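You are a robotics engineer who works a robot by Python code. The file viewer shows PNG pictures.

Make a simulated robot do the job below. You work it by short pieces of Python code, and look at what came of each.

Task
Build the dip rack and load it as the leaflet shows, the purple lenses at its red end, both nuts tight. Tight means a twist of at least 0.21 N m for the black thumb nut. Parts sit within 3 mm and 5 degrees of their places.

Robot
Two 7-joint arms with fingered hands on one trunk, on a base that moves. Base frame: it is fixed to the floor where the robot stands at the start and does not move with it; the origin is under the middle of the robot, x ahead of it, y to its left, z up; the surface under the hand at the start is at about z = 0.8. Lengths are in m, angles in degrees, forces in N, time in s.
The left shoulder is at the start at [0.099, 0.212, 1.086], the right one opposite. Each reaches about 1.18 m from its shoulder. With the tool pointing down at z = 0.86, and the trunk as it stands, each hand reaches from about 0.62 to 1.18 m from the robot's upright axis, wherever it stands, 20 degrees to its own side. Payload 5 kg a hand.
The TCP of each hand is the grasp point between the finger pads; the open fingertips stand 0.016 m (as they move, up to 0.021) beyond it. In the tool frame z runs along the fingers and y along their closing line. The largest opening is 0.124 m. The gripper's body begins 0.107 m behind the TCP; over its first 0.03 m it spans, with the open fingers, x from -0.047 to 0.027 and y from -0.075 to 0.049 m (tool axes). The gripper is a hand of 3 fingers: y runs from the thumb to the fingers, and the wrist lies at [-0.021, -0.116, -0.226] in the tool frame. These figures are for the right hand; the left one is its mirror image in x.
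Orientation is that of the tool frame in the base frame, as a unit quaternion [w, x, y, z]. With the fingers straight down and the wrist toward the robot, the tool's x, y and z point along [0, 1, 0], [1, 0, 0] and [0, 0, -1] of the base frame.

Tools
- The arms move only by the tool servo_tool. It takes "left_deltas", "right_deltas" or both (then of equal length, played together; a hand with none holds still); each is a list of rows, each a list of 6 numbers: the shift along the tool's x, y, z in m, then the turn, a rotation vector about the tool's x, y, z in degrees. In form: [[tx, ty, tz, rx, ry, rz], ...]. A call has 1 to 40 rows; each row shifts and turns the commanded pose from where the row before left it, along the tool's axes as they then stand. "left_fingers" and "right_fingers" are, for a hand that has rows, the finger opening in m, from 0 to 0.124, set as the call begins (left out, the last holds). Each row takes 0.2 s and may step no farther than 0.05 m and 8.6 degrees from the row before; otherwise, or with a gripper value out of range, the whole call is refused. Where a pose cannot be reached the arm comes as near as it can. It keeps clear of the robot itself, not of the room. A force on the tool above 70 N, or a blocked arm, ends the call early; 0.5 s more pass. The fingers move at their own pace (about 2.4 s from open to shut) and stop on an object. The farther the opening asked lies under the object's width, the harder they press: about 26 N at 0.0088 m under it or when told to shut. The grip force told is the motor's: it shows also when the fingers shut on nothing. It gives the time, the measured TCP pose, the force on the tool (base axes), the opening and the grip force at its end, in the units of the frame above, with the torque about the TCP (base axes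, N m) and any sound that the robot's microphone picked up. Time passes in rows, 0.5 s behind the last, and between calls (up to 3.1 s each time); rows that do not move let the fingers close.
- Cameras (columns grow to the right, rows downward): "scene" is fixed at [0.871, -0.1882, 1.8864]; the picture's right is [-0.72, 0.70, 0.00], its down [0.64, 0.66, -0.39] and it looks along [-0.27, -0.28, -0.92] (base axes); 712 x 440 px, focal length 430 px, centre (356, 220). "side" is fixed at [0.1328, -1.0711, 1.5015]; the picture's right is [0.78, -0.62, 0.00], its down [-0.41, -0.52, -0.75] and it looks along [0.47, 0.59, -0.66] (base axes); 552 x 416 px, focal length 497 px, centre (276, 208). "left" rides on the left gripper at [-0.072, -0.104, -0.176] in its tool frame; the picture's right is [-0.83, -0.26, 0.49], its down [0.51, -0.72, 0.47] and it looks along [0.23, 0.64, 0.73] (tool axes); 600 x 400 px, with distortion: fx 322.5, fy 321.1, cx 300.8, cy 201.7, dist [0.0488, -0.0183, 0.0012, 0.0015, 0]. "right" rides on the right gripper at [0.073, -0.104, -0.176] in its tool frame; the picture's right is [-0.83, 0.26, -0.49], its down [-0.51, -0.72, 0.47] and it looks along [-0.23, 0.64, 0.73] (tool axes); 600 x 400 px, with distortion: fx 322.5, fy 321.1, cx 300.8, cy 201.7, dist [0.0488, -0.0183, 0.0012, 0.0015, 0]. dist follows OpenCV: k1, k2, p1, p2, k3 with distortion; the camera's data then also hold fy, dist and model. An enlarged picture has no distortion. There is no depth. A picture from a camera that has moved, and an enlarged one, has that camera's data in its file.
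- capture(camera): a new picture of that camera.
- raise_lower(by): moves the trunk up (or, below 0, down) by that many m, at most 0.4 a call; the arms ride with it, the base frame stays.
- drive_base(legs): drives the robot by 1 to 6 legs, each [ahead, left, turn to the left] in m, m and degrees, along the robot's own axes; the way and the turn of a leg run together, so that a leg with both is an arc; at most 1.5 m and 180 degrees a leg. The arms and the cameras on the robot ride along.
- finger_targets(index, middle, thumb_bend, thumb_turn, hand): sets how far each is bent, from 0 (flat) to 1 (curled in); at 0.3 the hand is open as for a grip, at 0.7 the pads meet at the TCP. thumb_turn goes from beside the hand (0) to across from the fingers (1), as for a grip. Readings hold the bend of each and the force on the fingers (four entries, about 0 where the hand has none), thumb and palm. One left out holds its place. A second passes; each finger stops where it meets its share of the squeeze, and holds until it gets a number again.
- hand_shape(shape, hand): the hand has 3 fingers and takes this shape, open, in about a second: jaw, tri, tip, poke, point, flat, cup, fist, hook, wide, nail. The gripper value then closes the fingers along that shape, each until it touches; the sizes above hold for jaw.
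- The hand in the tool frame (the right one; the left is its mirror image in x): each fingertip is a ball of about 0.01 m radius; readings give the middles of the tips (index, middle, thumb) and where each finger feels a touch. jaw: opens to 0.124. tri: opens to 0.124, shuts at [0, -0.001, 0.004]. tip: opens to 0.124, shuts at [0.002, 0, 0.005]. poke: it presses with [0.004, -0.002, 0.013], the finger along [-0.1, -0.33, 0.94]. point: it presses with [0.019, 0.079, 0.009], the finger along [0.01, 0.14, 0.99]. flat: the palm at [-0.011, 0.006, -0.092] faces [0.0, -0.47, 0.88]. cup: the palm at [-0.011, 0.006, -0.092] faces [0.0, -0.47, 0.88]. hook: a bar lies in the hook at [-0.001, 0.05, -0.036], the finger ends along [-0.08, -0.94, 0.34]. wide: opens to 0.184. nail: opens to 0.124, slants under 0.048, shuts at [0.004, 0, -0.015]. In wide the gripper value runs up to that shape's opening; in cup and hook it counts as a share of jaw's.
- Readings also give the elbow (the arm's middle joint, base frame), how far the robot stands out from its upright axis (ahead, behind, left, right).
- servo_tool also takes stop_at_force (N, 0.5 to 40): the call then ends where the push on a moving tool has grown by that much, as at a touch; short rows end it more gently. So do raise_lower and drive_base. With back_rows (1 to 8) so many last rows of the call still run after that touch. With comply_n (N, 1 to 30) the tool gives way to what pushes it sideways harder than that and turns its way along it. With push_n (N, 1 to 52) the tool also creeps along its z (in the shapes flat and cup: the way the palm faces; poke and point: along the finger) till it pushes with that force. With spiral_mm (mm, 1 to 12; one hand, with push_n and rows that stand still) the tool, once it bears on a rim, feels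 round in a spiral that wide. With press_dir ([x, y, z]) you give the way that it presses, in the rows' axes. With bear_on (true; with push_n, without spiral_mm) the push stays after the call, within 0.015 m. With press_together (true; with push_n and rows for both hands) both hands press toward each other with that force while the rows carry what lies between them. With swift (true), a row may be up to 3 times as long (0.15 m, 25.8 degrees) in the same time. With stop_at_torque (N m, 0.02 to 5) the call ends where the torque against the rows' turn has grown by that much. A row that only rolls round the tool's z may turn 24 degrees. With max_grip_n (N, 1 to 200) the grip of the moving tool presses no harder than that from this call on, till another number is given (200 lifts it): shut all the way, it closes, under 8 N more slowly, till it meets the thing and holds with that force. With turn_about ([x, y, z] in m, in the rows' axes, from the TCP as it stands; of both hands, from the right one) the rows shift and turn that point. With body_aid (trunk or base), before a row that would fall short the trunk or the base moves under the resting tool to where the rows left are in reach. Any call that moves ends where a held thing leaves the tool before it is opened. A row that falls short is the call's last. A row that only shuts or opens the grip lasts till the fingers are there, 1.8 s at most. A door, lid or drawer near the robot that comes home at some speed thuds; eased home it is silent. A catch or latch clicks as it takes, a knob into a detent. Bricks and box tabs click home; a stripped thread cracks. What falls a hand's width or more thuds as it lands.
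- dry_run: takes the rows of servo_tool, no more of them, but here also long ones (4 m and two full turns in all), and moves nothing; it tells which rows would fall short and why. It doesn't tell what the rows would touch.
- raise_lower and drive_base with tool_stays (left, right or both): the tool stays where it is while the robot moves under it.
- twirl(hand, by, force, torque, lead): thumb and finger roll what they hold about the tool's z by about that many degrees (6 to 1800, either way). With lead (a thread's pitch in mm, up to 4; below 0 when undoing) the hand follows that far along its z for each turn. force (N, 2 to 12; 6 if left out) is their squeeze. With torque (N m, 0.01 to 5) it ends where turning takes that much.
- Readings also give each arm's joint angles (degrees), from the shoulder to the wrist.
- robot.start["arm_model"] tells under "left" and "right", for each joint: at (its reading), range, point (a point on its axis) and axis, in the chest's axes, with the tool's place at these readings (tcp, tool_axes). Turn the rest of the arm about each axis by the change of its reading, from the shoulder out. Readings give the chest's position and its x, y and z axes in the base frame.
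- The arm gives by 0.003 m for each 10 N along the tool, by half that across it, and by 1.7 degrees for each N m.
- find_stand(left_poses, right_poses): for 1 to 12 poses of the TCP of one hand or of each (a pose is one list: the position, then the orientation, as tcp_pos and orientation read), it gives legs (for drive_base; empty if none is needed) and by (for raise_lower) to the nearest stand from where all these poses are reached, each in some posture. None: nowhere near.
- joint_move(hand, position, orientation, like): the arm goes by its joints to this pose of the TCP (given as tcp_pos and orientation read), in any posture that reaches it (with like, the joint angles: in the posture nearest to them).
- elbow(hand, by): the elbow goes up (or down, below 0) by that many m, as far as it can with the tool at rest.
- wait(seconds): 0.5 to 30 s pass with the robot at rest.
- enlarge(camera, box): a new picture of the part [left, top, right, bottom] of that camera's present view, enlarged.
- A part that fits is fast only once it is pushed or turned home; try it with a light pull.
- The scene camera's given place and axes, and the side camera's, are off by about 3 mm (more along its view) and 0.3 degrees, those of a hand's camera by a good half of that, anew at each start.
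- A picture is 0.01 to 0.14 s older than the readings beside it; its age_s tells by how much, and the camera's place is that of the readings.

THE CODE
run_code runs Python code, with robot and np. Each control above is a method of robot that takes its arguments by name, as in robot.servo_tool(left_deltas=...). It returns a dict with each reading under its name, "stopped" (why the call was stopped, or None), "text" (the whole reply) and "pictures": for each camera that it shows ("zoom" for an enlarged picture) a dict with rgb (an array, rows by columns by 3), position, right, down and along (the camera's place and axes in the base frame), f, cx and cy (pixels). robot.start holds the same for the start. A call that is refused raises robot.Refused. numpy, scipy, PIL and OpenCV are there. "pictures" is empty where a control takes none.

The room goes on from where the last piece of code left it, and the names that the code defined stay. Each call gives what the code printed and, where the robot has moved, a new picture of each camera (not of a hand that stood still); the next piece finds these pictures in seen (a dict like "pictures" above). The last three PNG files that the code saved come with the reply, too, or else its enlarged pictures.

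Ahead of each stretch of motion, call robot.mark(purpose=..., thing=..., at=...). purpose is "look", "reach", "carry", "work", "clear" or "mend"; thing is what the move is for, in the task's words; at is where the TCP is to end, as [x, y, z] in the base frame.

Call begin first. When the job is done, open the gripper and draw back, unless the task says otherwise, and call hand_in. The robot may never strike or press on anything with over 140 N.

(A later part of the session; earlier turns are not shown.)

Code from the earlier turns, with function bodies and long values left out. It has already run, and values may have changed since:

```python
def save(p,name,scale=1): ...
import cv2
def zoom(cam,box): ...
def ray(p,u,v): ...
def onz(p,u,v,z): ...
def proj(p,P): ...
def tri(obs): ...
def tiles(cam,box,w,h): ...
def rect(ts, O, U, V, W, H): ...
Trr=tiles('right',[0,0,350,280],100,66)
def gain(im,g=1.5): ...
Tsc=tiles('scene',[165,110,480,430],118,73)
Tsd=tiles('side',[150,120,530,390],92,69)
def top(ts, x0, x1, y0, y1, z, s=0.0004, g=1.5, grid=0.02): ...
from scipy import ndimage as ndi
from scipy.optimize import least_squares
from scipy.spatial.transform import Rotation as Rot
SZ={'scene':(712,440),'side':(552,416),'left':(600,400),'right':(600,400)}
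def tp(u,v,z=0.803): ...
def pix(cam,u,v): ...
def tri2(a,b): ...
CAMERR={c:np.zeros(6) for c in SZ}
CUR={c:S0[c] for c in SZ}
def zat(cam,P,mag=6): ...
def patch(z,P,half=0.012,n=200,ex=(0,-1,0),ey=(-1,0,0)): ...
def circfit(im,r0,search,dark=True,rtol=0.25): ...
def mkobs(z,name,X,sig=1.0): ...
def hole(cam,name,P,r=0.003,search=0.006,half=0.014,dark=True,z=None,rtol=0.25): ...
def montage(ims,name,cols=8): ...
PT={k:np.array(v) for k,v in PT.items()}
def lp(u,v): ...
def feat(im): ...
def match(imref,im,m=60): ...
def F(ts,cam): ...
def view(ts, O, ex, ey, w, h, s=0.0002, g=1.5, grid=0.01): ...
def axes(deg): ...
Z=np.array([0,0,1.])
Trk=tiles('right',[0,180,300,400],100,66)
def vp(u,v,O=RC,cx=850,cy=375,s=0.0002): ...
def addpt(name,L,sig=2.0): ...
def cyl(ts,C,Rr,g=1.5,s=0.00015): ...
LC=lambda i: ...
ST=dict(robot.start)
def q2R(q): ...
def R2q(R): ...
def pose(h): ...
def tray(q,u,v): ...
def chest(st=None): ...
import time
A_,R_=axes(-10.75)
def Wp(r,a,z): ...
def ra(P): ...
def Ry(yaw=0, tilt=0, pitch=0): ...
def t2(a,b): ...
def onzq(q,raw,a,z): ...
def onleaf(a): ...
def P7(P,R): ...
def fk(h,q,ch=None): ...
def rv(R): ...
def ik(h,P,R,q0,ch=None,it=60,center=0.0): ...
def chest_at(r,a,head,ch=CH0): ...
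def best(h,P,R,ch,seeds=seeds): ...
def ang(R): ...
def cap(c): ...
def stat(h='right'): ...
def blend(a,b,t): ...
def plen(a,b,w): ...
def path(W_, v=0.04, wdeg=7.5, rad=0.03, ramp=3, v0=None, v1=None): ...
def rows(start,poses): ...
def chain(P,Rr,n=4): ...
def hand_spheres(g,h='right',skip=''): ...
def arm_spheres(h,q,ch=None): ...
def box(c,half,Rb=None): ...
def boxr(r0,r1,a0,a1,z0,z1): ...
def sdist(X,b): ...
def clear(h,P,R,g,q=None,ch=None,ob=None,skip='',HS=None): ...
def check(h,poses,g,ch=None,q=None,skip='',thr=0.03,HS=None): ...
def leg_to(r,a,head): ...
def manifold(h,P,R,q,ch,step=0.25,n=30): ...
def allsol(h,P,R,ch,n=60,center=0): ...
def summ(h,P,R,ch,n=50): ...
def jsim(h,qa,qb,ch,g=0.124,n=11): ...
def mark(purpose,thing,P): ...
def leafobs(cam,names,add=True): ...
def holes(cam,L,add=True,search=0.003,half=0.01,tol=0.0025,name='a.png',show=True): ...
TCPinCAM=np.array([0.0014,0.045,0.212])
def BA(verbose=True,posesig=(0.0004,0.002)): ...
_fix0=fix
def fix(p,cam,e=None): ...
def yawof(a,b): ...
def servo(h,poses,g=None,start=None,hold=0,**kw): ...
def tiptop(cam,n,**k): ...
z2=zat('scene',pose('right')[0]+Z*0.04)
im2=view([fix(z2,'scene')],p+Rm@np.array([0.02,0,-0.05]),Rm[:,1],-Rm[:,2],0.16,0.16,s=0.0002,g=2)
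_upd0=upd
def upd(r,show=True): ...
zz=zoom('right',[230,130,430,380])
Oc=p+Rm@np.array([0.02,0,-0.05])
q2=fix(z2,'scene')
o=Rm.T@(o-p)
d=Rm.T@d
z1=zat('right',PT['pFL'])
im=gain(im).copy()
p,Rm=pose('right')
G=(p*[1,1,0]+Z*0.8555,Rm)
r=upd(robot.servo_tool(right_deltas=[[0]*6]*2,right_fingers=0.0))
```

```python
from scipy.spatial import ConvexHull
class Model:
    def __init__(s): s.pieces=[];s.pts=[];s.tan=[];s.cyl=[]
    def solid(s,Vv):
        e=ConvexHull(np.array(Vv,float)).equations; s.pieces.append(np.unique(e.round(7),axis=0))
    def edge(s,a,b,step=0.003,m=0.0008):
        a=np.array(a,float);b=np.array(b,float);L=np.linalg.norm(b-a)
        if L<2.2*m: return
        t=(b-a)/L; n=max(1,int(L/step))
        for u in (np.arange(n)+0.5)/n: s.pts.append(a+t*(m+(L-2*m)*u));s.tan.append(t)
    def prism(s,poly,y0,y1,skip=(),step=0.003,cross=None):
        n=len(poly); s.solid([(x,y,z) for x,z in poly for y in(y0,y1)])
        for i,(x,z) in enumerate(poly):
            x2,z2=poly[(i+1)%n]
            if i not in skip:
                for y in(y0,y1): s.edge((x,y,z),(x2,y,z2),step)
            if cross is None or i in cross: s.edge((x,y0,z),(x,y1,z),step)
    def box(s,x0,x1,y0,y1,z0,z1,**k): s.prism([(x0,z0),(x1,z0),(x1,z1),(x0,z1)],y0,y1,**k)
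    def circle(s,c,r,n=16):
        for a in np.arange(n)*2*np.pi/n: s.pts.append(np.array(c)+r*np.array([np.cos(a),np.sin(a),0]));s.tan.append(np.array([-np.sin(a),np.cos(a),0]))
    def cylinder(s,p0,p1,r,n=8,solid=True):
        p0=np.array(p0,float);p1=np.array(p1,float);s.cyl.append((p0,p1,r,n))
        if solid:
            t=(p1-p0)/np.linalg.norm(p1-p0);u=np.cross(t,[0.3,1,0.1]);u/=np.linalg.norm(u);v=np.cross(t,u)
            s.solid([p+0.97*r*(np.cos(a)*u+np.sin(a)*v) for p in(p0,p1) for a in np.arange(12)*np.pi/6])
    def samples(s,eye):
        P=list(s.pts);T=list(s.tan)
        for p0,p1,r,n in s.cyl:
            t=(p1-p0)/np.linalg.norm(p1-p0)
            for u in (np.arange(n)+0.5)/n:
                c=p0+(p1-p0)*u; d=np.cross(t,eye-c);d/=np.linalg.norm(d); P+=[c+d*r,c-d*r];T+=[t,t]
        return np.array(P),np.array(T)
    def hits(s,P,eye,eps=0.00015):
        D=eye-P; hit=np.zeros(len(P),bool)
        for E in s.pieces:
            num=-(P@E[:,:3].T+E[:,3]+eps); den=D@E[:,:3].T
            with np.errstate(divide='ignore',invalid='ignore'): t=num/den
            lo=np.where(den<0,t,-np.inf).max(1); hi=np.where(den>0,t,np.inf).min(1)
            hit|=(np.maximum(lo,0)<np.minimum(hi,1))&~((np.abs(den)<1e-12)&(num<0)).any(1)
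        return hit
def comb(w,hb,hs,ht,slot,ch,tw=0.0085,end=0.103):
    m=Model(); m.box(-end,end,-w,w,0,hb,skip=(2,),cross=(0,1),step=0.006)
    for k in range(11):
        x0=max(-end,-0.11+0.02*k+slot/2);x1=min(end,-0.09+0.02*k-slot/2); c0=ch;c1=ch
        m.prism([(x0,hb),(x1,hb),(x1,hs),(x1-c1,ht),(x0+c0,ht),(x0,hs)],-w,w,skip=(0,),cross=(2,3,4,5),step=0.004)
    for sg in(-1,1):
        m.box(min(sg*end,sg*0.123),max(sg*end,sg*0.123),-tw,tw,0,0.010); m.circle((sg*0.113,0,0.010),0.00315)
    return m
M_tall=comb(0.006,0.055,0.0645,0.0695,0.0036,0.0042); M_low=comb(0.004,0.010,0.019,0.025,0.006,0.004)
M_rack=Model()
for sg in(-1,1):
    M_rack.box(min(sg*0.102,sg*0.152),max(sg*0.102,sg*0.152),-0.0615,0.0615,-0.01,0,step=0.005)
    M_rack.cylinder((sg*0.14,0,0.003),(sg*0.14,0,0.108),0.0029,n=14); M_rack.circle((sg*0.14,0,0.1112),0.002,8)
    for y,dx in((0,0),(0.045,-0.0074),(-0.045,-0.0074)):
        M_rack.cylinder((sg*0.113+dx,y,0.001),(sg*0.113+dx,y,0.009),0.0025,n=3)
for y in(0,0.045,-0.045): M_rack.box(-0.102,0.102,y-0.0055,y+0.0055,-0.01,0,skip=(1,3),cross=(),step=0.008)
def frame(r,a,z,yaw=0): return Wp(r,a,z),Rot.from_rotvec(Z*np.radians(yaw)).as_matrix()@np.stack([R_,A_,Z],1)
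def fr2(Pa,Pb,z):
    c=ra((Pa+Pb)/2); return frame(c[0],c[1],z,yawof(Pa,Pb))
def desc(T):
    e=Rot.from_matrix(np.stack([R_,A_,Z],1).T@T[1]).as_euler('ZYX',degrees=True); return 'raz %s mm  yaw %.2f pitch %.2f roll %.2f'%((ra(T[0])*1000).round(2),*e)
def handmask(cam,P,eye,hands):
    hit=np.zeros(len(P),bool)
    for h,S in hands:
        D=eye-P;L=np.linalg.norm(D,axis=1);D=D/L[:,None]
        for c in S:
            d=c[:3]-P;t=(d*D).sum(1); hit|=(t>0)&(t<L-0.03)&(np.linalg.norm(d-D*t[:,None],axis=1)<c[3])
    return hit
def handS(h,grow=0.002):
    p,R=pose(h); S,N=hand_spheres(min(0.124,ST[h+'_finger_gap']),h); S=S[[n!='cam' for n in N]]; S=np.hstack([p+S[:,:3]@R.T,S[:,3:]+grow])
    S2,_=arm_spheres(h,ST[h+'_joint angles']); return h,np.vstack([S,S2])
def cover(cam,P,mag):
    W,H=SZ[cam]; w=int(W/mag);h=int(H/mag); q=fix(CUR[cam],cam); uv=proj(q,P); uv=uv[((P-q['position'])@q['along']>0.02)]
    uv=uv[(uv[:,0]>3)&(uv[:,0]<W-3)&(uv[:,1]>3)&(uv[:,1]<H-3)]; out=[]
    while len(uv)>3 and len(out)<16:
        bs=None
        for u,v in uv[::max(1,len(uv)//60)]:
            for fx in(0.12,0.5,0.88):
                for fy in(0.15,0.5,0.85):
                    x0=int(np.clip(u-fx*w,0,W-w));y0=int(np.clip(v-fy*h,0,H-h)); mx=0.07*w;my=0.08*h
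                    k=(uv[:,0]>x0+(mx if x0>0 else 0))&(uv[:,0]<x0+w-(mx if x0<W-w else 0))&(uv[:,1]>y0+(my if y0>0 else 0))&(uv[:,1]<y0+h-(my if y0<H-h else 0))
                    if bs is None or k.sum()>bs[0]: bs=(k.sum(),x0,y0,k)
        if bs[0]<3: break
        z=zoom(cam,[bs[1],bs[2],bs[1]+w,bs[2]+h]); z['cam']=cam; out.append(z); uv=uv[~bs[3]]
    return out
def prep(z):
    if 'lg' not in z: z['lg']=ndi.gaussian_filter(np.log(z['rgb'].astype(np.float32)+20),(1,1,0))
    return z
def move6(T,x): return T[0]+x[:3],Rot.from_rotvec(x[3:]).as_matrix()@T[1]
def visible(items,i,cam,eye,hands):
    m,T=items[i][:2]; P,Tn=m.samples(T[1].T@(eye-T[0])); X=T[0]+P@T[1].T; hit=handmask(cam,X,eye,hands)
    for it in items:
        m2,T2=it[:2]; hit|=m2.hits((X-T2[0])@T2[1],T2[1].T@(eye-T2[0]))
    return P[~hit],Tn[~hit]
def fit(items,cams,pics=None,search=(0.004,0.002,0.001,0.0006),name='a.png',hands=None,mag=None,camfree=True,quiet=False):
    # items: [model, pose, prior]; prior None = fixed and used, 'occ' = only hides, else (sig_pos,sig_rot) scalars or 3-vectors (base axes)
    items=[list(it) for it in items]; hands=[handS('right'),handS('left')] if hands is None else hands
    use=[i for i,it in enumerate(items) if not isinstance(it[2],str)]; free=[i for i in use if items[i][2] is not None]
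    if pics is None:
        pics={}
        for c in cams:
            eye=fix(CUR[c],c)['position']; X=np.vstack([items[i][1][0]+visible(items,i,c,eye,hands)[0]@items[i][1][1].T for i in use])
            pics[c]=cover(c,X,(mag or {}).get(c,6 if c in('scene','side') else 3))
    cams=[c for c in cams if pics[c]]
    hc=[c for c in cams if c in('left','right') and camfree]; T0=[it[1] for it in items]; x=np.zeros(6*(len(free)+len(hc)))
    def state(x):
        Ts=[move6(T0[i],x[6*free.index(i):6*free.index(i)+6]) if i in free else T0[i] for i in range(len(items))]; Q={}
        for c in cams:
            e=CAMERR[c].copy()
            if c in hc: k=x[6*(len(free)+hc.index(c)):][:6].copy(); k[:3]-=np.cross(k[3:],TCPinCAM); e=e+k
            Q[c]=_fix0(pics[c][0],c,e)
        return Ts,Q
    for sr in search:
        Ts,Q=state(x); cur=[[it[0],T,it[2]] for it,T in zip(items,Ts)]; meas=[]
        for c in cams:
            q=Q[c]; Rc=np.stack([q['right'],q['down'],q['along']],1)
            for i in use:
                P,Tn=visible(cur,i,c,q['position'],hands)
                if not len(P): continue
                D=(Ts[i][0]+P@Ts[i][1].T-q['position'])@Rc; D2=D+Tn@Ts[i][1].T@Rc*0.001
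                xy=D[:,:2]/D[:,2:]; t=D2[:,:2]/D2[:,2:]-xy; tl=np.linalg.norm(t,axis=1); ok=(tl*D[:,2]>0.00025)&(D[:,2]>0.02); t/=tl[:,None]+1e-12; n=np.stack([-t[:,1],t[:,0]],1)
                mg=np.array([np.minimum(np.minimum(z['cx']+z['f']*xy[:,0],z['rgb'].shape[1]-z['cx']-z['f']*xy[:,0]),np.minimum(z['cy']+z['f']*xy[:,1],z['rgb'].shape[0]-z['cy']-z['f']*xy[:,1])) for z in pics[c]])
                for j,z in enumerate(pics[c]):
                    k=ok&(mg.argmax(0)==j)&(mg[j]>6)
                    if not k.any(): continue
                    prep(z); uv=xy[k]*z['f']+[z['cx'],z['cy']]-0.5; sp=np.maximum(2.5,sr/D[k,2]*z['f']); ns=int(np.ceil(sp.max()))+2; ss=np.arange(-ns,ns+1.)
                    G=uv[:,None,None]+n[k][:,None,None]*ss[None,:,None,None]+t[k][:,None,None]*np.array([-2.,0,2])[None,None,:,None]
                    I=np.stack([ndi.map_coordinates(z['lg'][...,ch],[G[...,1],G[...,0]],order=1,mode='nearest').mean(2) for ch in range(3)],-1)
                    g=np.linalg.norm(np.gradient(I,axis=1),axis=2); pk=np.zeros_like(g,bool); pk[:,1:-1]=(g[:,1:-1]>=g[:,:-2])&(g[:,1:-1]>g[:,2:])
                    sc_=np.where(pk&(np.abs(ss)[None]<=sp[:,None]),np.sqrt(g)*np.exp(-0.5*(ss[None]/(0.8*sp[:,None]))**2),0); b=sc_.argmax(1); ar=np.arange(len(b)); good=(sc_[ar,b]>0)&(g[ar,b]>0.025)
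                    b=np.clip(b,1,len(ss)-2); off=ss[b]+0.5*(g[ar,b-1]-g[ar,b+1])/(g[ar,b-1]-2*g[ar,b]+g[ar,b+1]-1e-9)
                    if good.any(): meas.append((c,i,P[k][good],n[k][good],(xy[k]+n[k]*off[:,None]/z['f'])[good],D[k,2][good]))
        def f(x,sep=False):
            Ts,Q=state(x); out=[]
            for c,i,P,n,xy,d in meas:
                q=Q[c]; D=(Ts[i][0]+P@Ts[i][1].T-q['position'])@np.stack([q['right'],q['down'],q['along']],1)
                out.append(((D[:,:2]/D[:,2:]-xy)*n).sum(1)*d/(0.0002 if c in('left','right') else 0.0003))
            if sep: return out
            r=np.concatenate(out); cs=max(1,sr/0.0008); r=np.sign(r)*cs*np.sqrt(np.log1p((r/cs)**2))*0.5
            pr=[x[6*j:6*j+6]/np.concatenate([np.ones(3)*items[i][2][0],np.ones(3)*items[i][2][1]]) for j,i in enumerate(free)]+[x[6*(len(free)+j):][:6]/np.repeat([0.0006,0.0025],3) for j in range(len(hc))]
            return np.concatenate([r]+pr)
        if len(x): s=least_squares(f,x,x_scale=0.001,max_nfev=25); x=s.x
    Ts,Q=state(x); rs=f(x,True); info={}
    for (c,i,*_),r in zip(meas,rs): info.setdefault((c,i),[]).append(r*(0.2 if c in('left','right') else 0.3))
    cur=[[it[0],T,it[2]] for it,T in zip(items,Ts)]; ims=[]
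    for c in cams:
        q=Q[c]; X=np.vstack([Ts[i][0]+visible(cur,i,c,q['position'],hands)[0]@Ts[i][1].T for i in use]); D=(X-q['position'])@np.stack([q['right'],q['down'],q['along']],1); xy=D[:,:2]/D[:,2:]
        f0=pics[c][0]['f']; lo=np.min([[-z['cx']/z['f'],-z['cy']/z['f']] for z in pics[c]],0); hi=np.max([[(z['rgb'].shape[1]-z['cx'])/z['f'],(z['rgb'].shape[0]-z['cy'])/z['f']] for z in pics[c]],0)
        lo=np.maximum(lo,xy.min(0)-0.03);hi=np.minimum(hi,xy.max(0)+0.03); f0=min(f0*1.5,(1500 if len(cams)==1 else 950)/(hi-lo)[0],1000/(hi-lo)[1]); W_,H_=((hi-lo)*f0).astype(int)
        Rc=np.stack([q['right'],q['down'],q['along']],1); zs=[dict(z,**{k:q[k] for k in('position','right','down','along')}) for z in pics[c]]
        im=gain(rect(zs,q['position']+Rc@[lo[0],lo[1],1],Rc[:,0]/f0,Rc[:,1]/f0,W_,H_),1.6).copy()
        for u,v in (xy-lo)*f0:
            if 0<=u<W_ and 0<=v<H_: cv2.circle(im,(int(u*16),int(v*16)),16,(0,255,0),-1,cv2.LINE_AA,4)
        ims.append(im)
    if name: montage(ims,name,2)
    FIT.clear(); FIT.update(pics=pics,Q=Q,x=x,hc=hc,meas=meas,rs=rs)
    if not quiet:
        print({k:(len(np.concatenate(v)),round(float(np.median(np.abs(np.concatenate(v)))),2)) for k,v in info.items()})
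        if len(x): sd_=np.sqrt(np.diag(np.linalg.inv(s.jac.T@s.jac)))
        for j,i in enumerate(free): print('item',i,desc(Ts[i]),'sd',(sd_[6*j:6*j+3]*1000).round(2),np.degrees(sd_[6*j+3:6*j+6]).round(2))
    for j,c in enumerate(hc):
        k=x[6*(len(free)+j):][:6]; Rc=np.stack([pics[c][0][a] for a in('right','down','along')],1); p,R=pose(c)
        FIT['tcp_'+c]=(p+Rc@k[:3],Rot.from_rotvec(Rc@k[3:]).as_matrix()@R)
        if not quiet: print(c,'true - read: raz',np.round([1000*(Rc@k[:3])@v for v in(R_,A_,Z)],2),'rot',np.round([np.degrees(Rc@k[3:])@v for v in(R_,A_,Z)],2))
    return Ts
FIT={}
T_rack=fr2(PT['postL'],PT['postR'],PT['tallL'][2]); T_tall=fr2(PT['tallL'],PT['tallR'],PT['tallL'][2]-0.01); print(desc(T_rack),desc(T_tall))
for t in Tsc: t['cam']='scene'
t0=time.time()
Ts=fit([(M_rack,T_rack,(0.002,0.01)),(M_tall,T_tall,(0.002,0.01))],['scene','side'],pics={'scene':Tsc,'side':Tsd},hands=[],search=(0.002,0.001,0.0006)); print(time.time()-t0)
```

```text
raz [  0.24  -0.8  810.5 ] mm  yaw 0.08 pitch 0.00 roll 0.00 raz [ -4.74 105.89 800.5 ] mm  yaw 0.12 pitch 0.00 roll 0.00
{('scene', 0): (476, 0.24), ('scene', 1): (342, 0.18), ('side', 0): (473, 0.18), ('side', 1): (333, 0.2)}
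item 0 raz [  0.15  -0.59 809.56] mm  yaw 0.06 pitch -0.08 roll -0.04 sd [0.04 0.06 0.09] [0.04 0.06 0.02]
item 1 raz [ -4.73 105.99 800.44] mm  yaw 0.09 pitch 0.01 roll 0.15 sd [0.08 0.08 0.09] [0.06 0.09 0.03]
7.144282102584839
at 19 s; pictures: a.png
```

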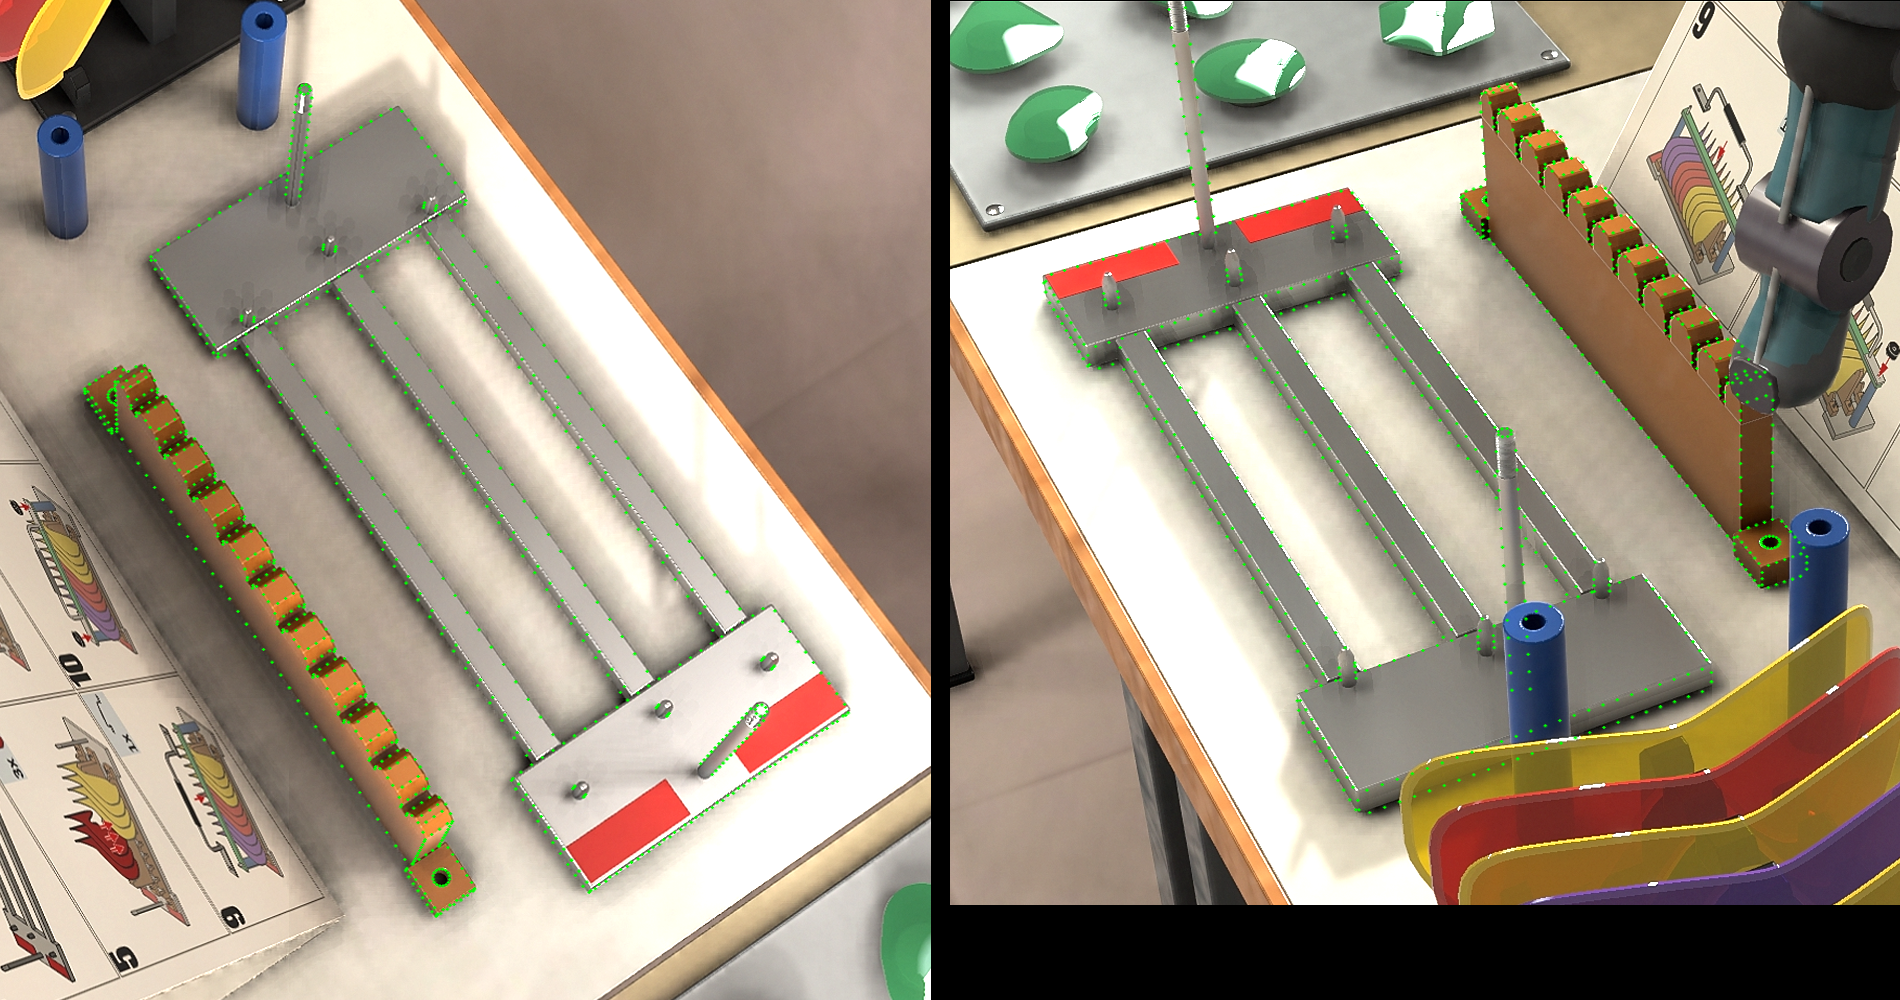

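```python
from scipy.spatial import cKDTree
REC={'mode':None,'n':[],'i':0}
def _edge(s,a,b,step=0.003,m=0.0008):
    a=np.array(a,float);b=np.array(b,float);L=np.linalg.norm(b-a)
    n=0 if L<2.2*m else max(1,int(L/step))
    if REC['mode']=='rec': REC['n'].append(n)
    elif REC['mode']=='play': n=REC['n'][REC['i']];REC['i']+=1
    for u in (np.arange(n)+0.5)/max(n,1): s.pts.append(a+(b-a)/L*(m+(L-2*m)*u));s.tan.append((b-a)/L)
Model.edge=_edge
_solid=Model.solid
Model.solid=lambda s,Vv: None if REC['mode']=='play' else _solid(s,Vv)
def refine(build,par,T,cams,pics,others=(),prior=(0.002,0.01),psig=0.001,it=2,hands=[],search=(0.0015,0.0008,0.0006)):
    par=dict(par); keys=list(par)
    for _ in range(it):
        REC.update(mode='rec',n=[]); m=build(**par); REC['mode']=None
        T=fit([(m,T,prior)]+list(others),cams,pics=pics,hands=hands,search=search,quiet=True,name=None)[0]; Q=FIT['Q']; ms=[x for x in FIT['meas'] if x[1]==0]
        eye={c:T[1].T@(Q[c]['position']-T[0]) for c in Q}; B={c:m.samples(eye[c])[0] for c in Q}; dB={c:[] for c in Q}
        for k in keys:
            REC.update(mode='play',i=0); m2=build(**dict(par,**{k:par[k]+1e-4})); REC['mode']=None
            for c in Q: dB[c].append((m2.samples(eye[c])[0]-B[c])/1e-4)
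        idx=[cKDTree(B[c]).query(P)[1] for c,i,P,*_ in ms]; dB={c:np.array(v) for c,v in dB.items()}
        def f(x):
            T2=move6(T,x[:6]); out=[]
            for (c,i,P,n,xy,d),ix in zip(ms,idx):
                q=Q[c]; P2=P+np.einsum('k,kij->ij',x[6:],dB[c][:,ix]); D=(T2[0]+P2@T2[1].T-q['position'])@np.stack([q['right'],q['down'],q['along']],1)
                out.append(((D[:,:2]/D[:,2:]-xy)*n).sum(1)*d/0.00025)
            r=np.concatenate(out); return np.concatenate([np.sign(r)*np.sqrt(np.log1p(r*r))*0.5,x[:3]/prior[0],x[3:6]/prior[1],x[6:]/psig])
        x=least_squares(f,np.zeros(6+len(keys)),x_scale=0.001).x; T=move6(T,x[:6]); par={k:par[k]+x[6+i] for i,k in enumerate(keys)}
    print({k:round(v*1000,2) for k,v in par.items()},desc(T)); return par,T,build(**par)
def comb(w,hb,hs,ht,slot,ch,tw=0.0085,end=0.103,tl=0.123,th=0.01,hr=0.00315,ce=0.004):
    m=Model(); m.box(-end,end,-w,w,0,hb,skip=(2,),cross=(0,1),step=0.006)
    for k in range(11):
        x0=-end if k==0 else -0.11+0.02*k+slot/2;x1=end if k==10 else -0.09+0.02*k-slot/2; c0=ce if k==0 else ch;c1=ce if k==10 else ch
        m.prism([(x0,hb),(x1,hb),(x1,hs),(x1-c1,ht),(x0+c0,ht),(x0,hs)],-w,w,skip=(0,),cross=(2,3,4,5),step=0.004)
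    for sg in(-1,1):
        m.box(min(sg*end,sg*tl),max(sg*end,sg*tl),-tw,tw,0,th); m.circle((sg*0.113,0,th),hr)
    return m
def rack(x0=0.102,x1=0.152,w=0.0615,th=0.009,ph=0.112,pr=0.0029,rw=0.0055,ry=0.045,dx=0.0074,nr=0.0025,nh=0.0155,px=0.14,nx=0.113,rz=0.0):
    m=Model()
    for sg in(-1,1):
        m.box(min(sg*x0,sg*x1),max(sg*x0,sg*x1),-w,w,-th,0,step=0.005)
        m.cylinder((sg*px,0,0.003),(sg*px,0,0.108),pr,n=14); m.circle((sg*px,0,ph),0.002,12)
        for y,d in((0,0),(ry,-dx),(-ry,-dx)): m.cylinder((sg*nx+d,y,0.001),(sg*nx+d,y,0.010),nr,n=4)
    for y in(0,ry,-ry): m.box(-x0,x0,y-rw,y+rw,-th,rz,skip=(1,3),cross=(),step=0.008)
    return m
P0={'scene':Tsc,'side':Tsd}
par_r,T_rack,M_rack=refine(rack,dict(x0=0.102,x1=0.152,w=0.0615,th=0.009,ph=0.112,pr=0.0029,rw=0.0055,ry=0.045,dx=0.0074,nr=0.0025,px=0.14,nx=0.113,rz=0.),Ts[0],['scene','side'],P0)
par_t,T_tall,M_tall=refine(comb,dict(w=0.006,hb=0.055,hs=0.0645,ht=0.0695,slot=0.0036,ch=0.0042,tw=0.0085,end=0.103,tl=0.123,th=0.01,hr=0.00315,ce=0.004),Ts[1],['scene','side'],P0)
T_B=fr2(PT['Bnear'],PT['Bfar'],PT['tallL'][2]-0.01); T_A=fr2(PT['Anear'],PT['Afar'],PT['tallL'][2]-0.01)
par_l,T_B,M_low=refine(comb,dict(w=0.004,hb=0.01,hs=0.019,ht=0.025,slot=0.006,ch=0.004,tw=0.0085,end=0.103,tl=0.123,th=0.01,hr=0.00315,ce=0.004),T_B,['side','right'],{'side':Tsd,'right':Trr+Trk})
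```

```text
{'x0': np.float64(102.49), 'x1': np.float64(151.65), 'w': np.float64(61.8), 'th': np.float64(9.37), 'ph': np.float64(111.32), 'pr': np.float64(2.85), 'rw': np.float64(5.63), 'ry': np.float64(45.0), 'dx': np.float64(7.51), 'nr': np.float64(2.51), 'px': np.float64(139.84), 'nx': np.float64(112.67), 'rz': np.float64(-1.05)} raz [ -0.2   -0.56 809.92] mm  yaw 0.12 pitch 0.02 roll -0.07
{'w': np.float64(6.04), 'hb': np.float64(55.0), 'hs': np.float64(63.48), 'ht': np.float64(68.55), 'slot': np.float64(3.73), 'ch': np.float64(3.55), 'tw': np.float64(8.91), 'end': np.float64(102.85), 'tl': np.float64(122.87), 'th': np.float64(9.52), 'hr': np.float64(2.98), 'ce': np.float64(3.8)} raz [ -4.73 105.94 800.9 ] mm  yaw 0.10 pitch -0.00 roll 0.13
{'w': np.float64(3.52), 'hb': np.float64(9.98), 'hs': np.float64(20.03), 'ht': np.float64(25.17), 'slot': np.float64(6.15), 'ch': np.float64(3.66), 'tw': np.float64(8.79), 'end': np.float64(103.19), 'tl': np.float64(122.83), 'th': np.float64(9.73), 'hr': np.float64(3.05), 'ce': np.float64(4.07)} raz [382.74 245.06 800.05] mm  yaw 91.72 pitch -0.04 roll -0.06
at 19 s; pictures: none, as the robot has not moved
```

```python
Ts=fit([(M_rack,T_rack,None),(M_tall,T_tall,(0.003,0.05))],['right','scene'])
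```

```text
{('right', 0): (75, 0.07), ('right', 1): (248, 0.11), ('scene', 0): (356, 0.12), ('scene', 1): (242, 0.15)}
item 1 raz [ -4.71 104.97 800.13] mm  yaw -0.04 pitch 0.07 roll 0.05 sd [0.08 0.08 0.24] [0.08 0.1  0.04]
right true - read: raz [0.03 0.17 1.09] rot [ 0.06 -0.06 -0.09]
at 19 s; pictures: a.png
```

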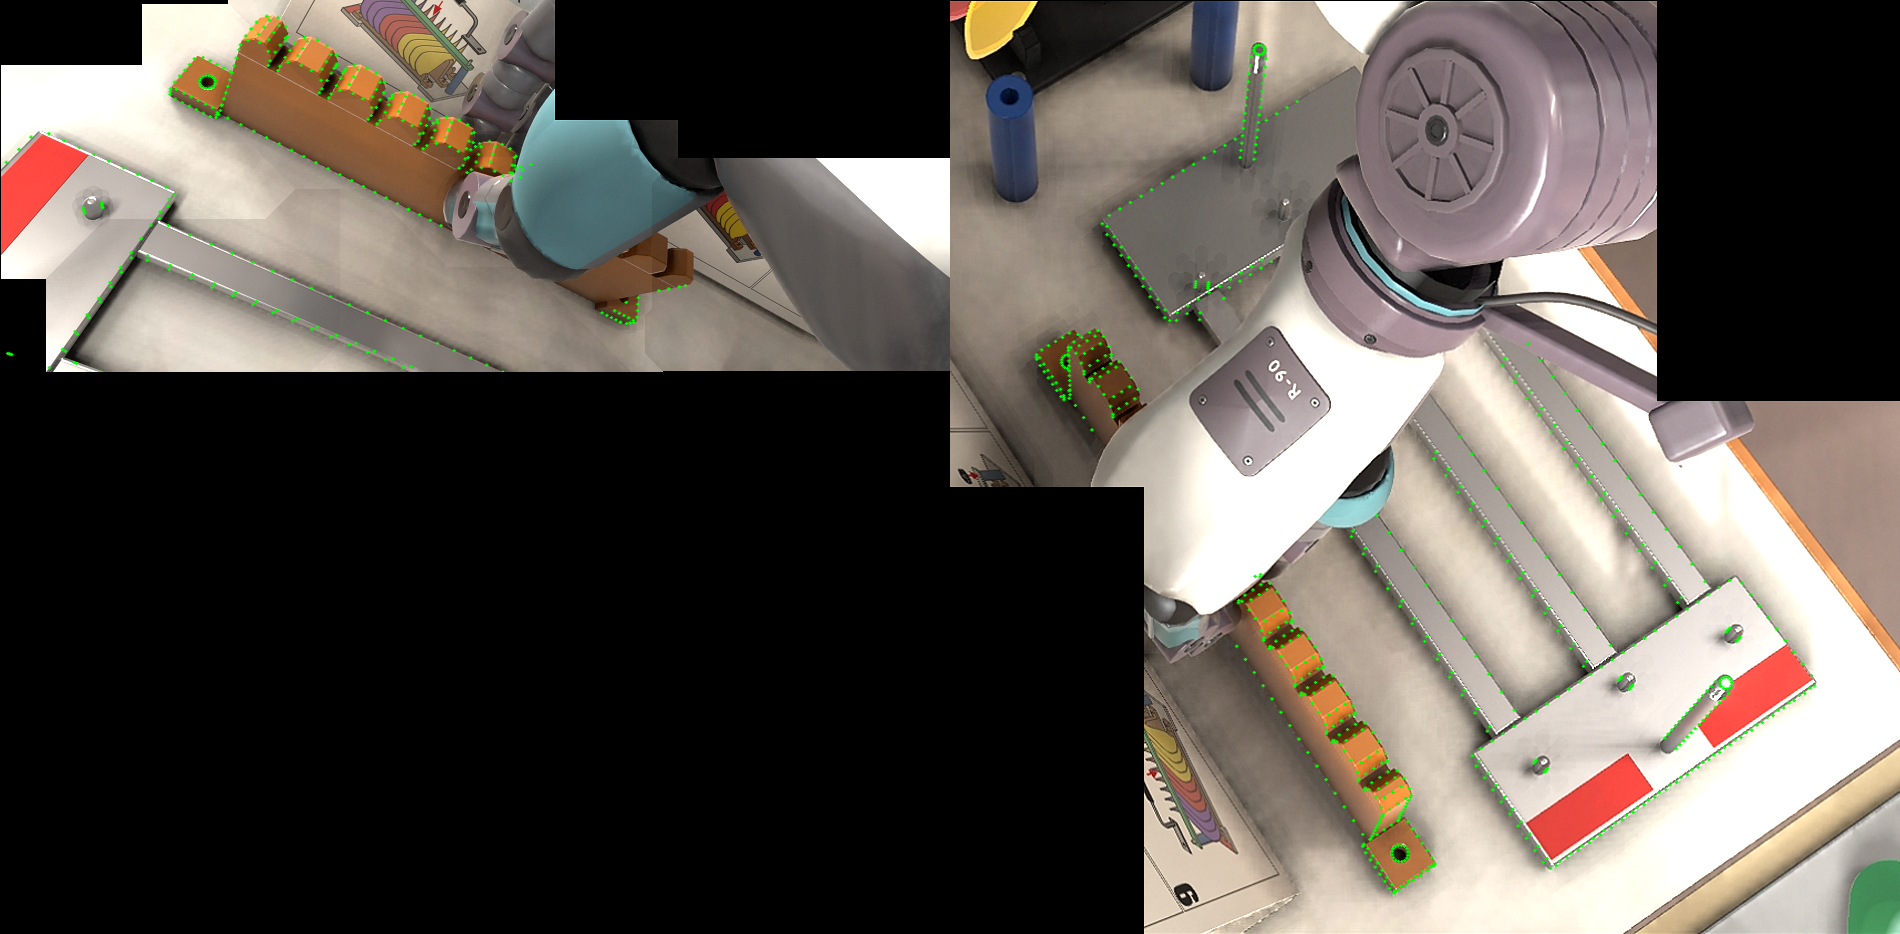

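```python
def rel(Tn,Tt,tcp):
    Rr=Tt[1]@Tn[1].T; return Tt[0]+Rr@(tcp[0]-Tn[0]),Rr@tcp[1]
def up(T,dz,dr=0,da=0): return T[0]+Z*dz+R_*dr+A_*da,T[1]
def inrack(x,y,z): return T_rack[0]+RK@np.array([x,y,z]),RK
ywr=0.1; RK=frame(0,0,0,ywr)[1]
tcp=FIT['tcp_right']; Tn=Ts[1]; goal=inrack(0,0,0.0205); H=rel(Tn,goal,tcp)
pp=path([tcp,up(tcp,0.045,0,-0.004),up(H,0.014),H],v=0.022,rad=[0.02,0.012])
check('right',pp,0.01); print([ra(p[0]).round(3).tolist() for p in pp])
mark('carry','tall comb',H[0])
r=servo('right',pp,start=tcp,hold=1); stat()
Ts=fit([(M_rack,T_rack,None),(M_tall,goal,(0.003,0.08))],['right','scene'],search=(0.005,0.003,0.0015,0.0008,0.0006))
```

```text
10 rows; ik err 0.0000 margin 25 q [132.  25. -93. 117.  58. -89.  93.] {'leaflet': (19, 'm', 0)}
[[-0.004, 0.106, 0.861], [-0.004, 0.105, 0.872], [-0.004, 0.103, 0.888], [-0.003, 0.087, 0.9], [-0.002, 0.066, 0.901], [-0.001, 0.044, 0.9], [-0.0, 0.023, 0.9], [0.0, 0.007, 0.899], [0.001, 0.001, 0.891], [0.001, 0.001, 0.886]]
t 21.4 stopped: None | right joints allow a turn about the tool's z of: [90.0, -250.0]
right raz [0.0009 0.0007 0.8838] ang [0.04 0.02 0.16] F [ 0.5 -0.3 -1.8] M [-0.02, 0.03, 0.01] gap 0.0058 grip 26.0 
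   q [129.6, 25.4, -90.6, 117.5, 56.1, -90.6, 92.2] bend [0.69, 0.69, 0.67, 1.0] ff [15.5, 9.2, 0.0, 0.0, 24.4, 0.0] 
   tips [[0.0087, 0.0107, 0.0043], [-0.0158, 0.0124, 0.0054], [0.0003, -0.0145, 0.0024]] jaw
{('right', 0): (219, 0.08), ('right', 1): (240, 0.12), ('scene', 0): (379, 0.19), ('scene', 1): (320, 0.1)}
item 1 raz [ -0.41  -1.37 830.68] mm  yaw 0.32 pitch 0.46 roll -0.92 sd [0.06 0.06 0.14] [0.06 0.09 0.03]
right true - read: raz [ 0.18 -0.28  1.24] rot [-0.15 -0.07 -0.06]
at 21 s; pictures: scene, right, side, a.png
```

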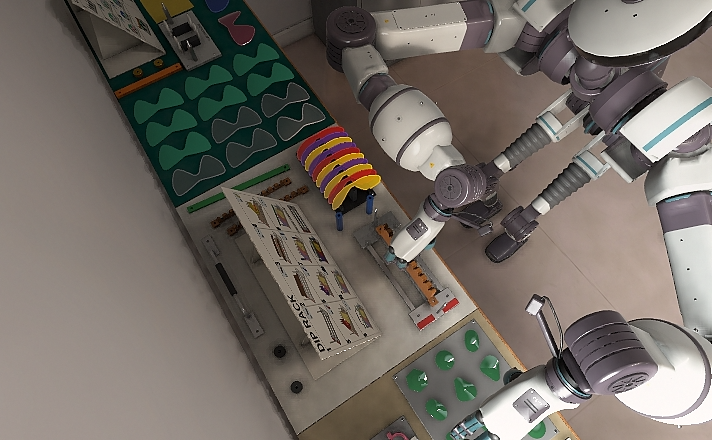

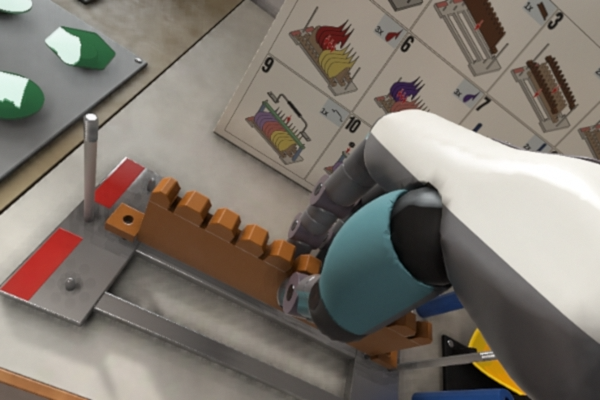

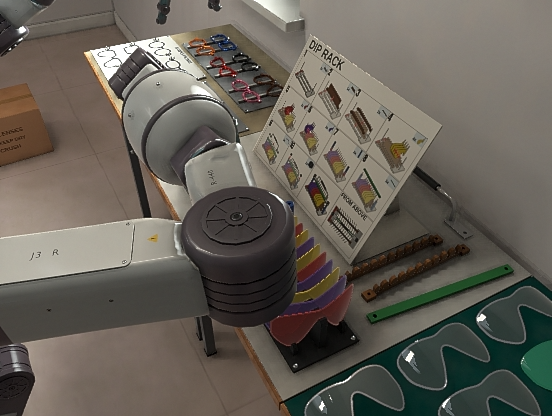

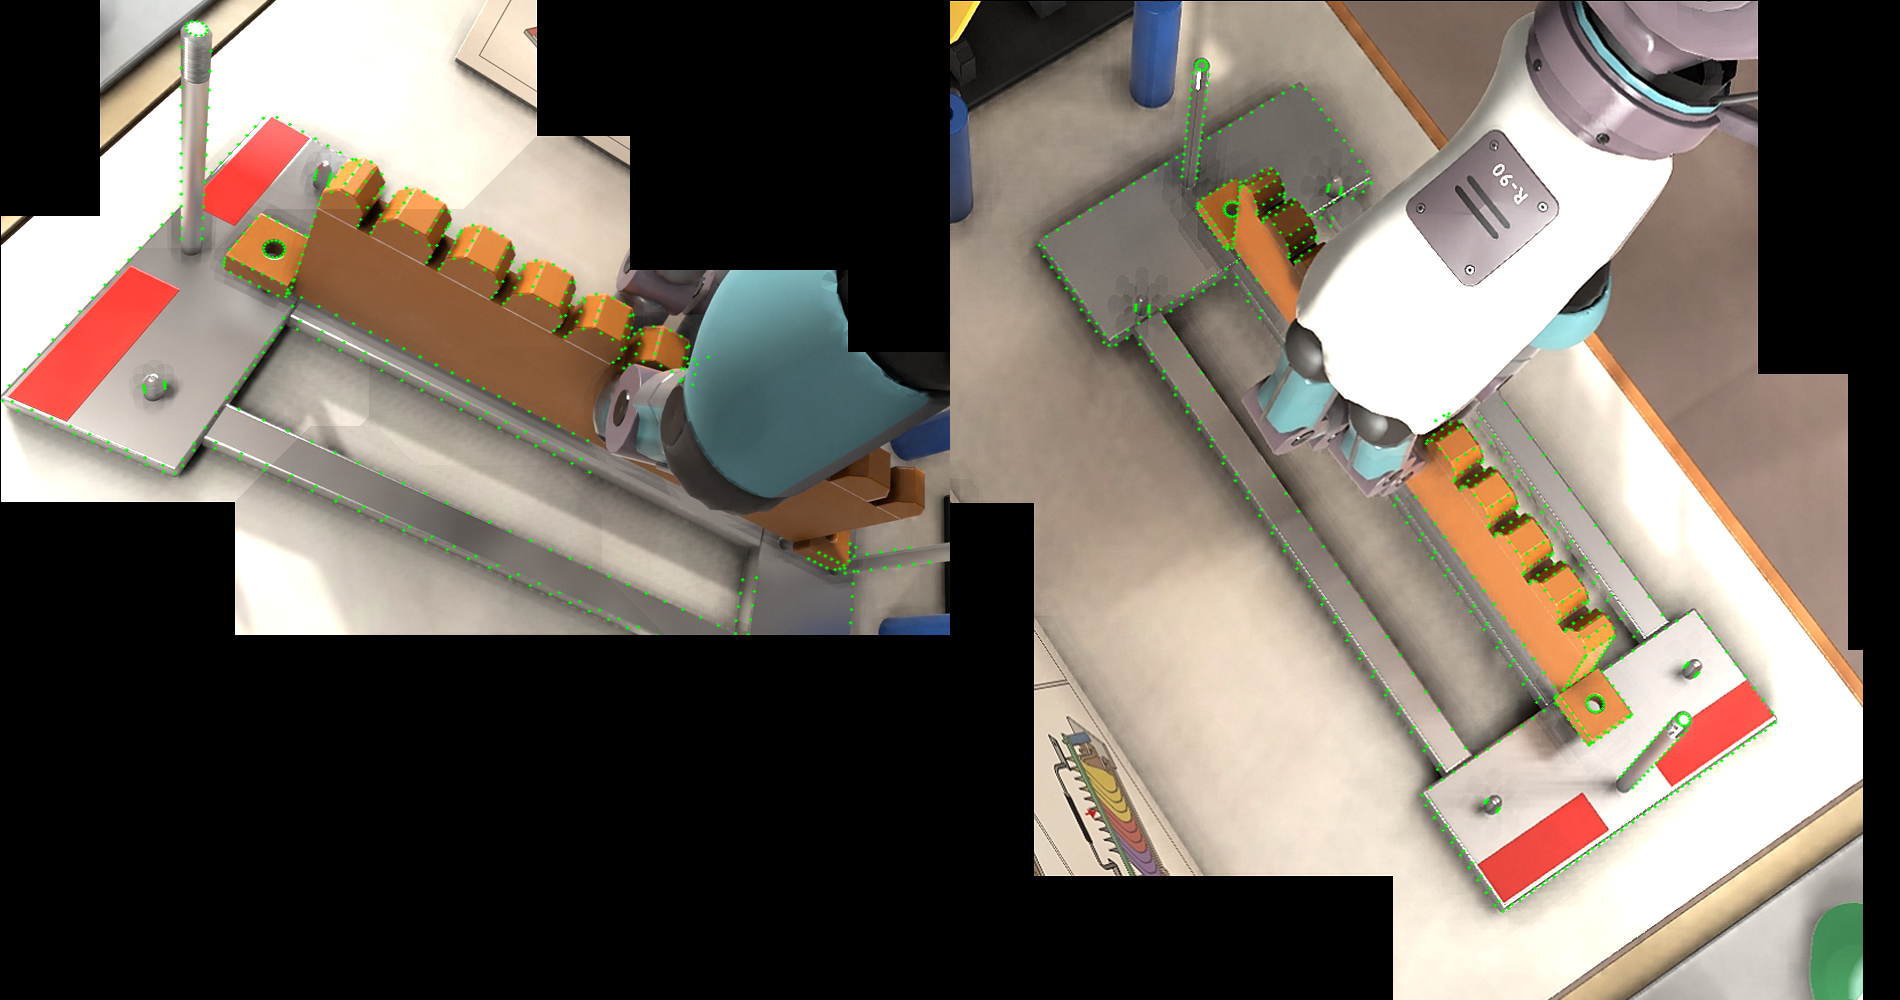

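```python
tcp=FIT['tcp_right']; Tn=Ts[1]
a=rel(Tn,inrack(0,0,0.018),tcp); b=rel(Tn,inrack(0,0,-0.001),tcp)
pp=[a]+[blend(a,b,t) for t in np.linspace(0,1,7)[1:]]
mark('carry','tall comb',b[0])
r=servo('right',pp,start=tcp,stop_at_force=6); stat()
Ts=fit([(M_rack,T_rack,(0.001,0.005)),(M_tall,inrack(0,0,0),(0.003,0.05))],['right','scene'])
```

```text
t 23.3 stopped: None | right joints allow a turn about the tool's z of: [90.0, -250.0]
right raz [0.0003 0.0009 0.8658] ang [ 0.05 -1.28 -0.61] F [0.3 1.4 1.3] M [-0.06, 0.03, -0.02] gap 0.0057 grip 26.2 
   q [128.6, 25.1, -92.5, 118.0, 53.3, -90.3, 93.3] bend [0.69, 0.69, 0.67, 1.0] ff [15.5, 10.5, 0.1, 0.0, 25.1, 0.1] 
   tips [[0.0087, 0.0107, 0.0043], [-0.0147, 0.0111, 0.0041], [0.0003, -0.0145, 0.0024]] jaw
{('right', 0): (226, 0.07), ('right', 1): (245, 0.14), ('scene', 0): (379, 0.16), ('scene', 1): (323, 0.11)}
item 0 raz [ -0.12  -0.51 810.3 ] mm  yaw 0.14 pitch -0.12 roll -0.08 sd [0.1  0.06 0.32] [0.06 0.08 0.03]
item 1 raz [ -0.    -0.79 810.8 ] mm  yaw 0.13 pitch -0.03 roll 0.15 sd [0.11 0.08 0.32] [0.07 0.09 0.04]
right true - read: raz [-0.41 -0.06  0.24] rot [-0.03 -0.08 -0.06]
at 23 s; pictures: scene, right, side, a.png
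```

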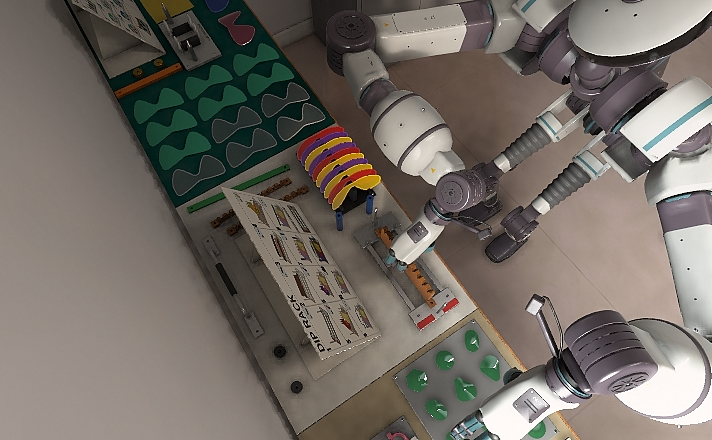

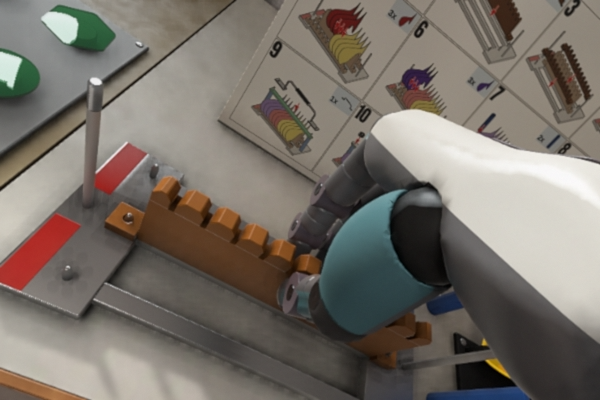

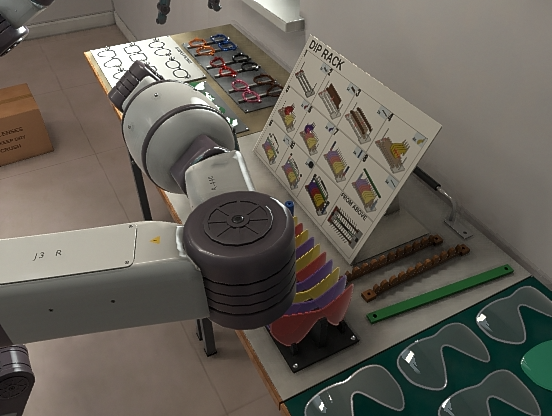

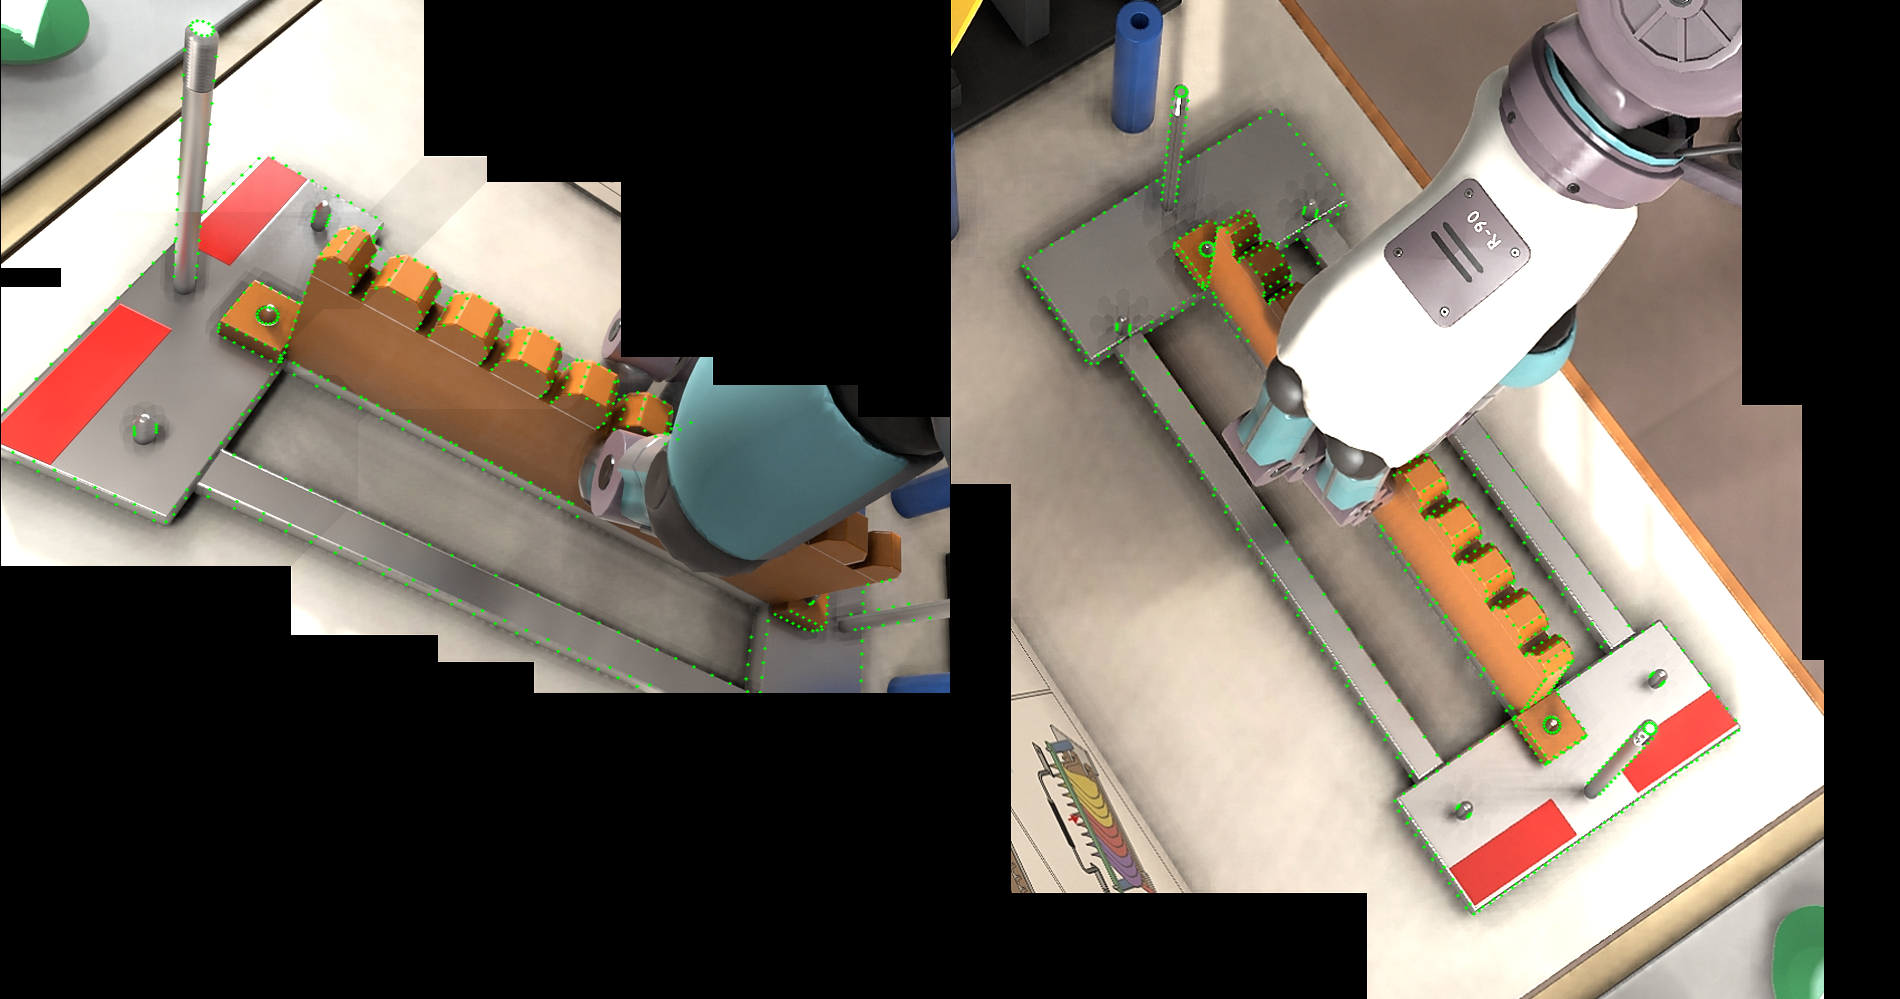

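```python
T_tall=Ts[1]; T_rack=(T_rack[0]*0.5+Ts[0][0]*0.5,RK); print(desc(T_rack))
p,Rm=FIT['tcp_right']
z2=zat('scene',p+Z*0.04+A_*0.02); save(z2,'a.png',2)
zz=zoom('right',[250,150,430,370]); save(zz,'b.png',2)
zL=None
```

```text
raz [ -0.16  -0.54 810.11] mm  yaw 0.10 pitch 0.00 roll 0.00
at 23 s; pictures: a.png, b.png
```

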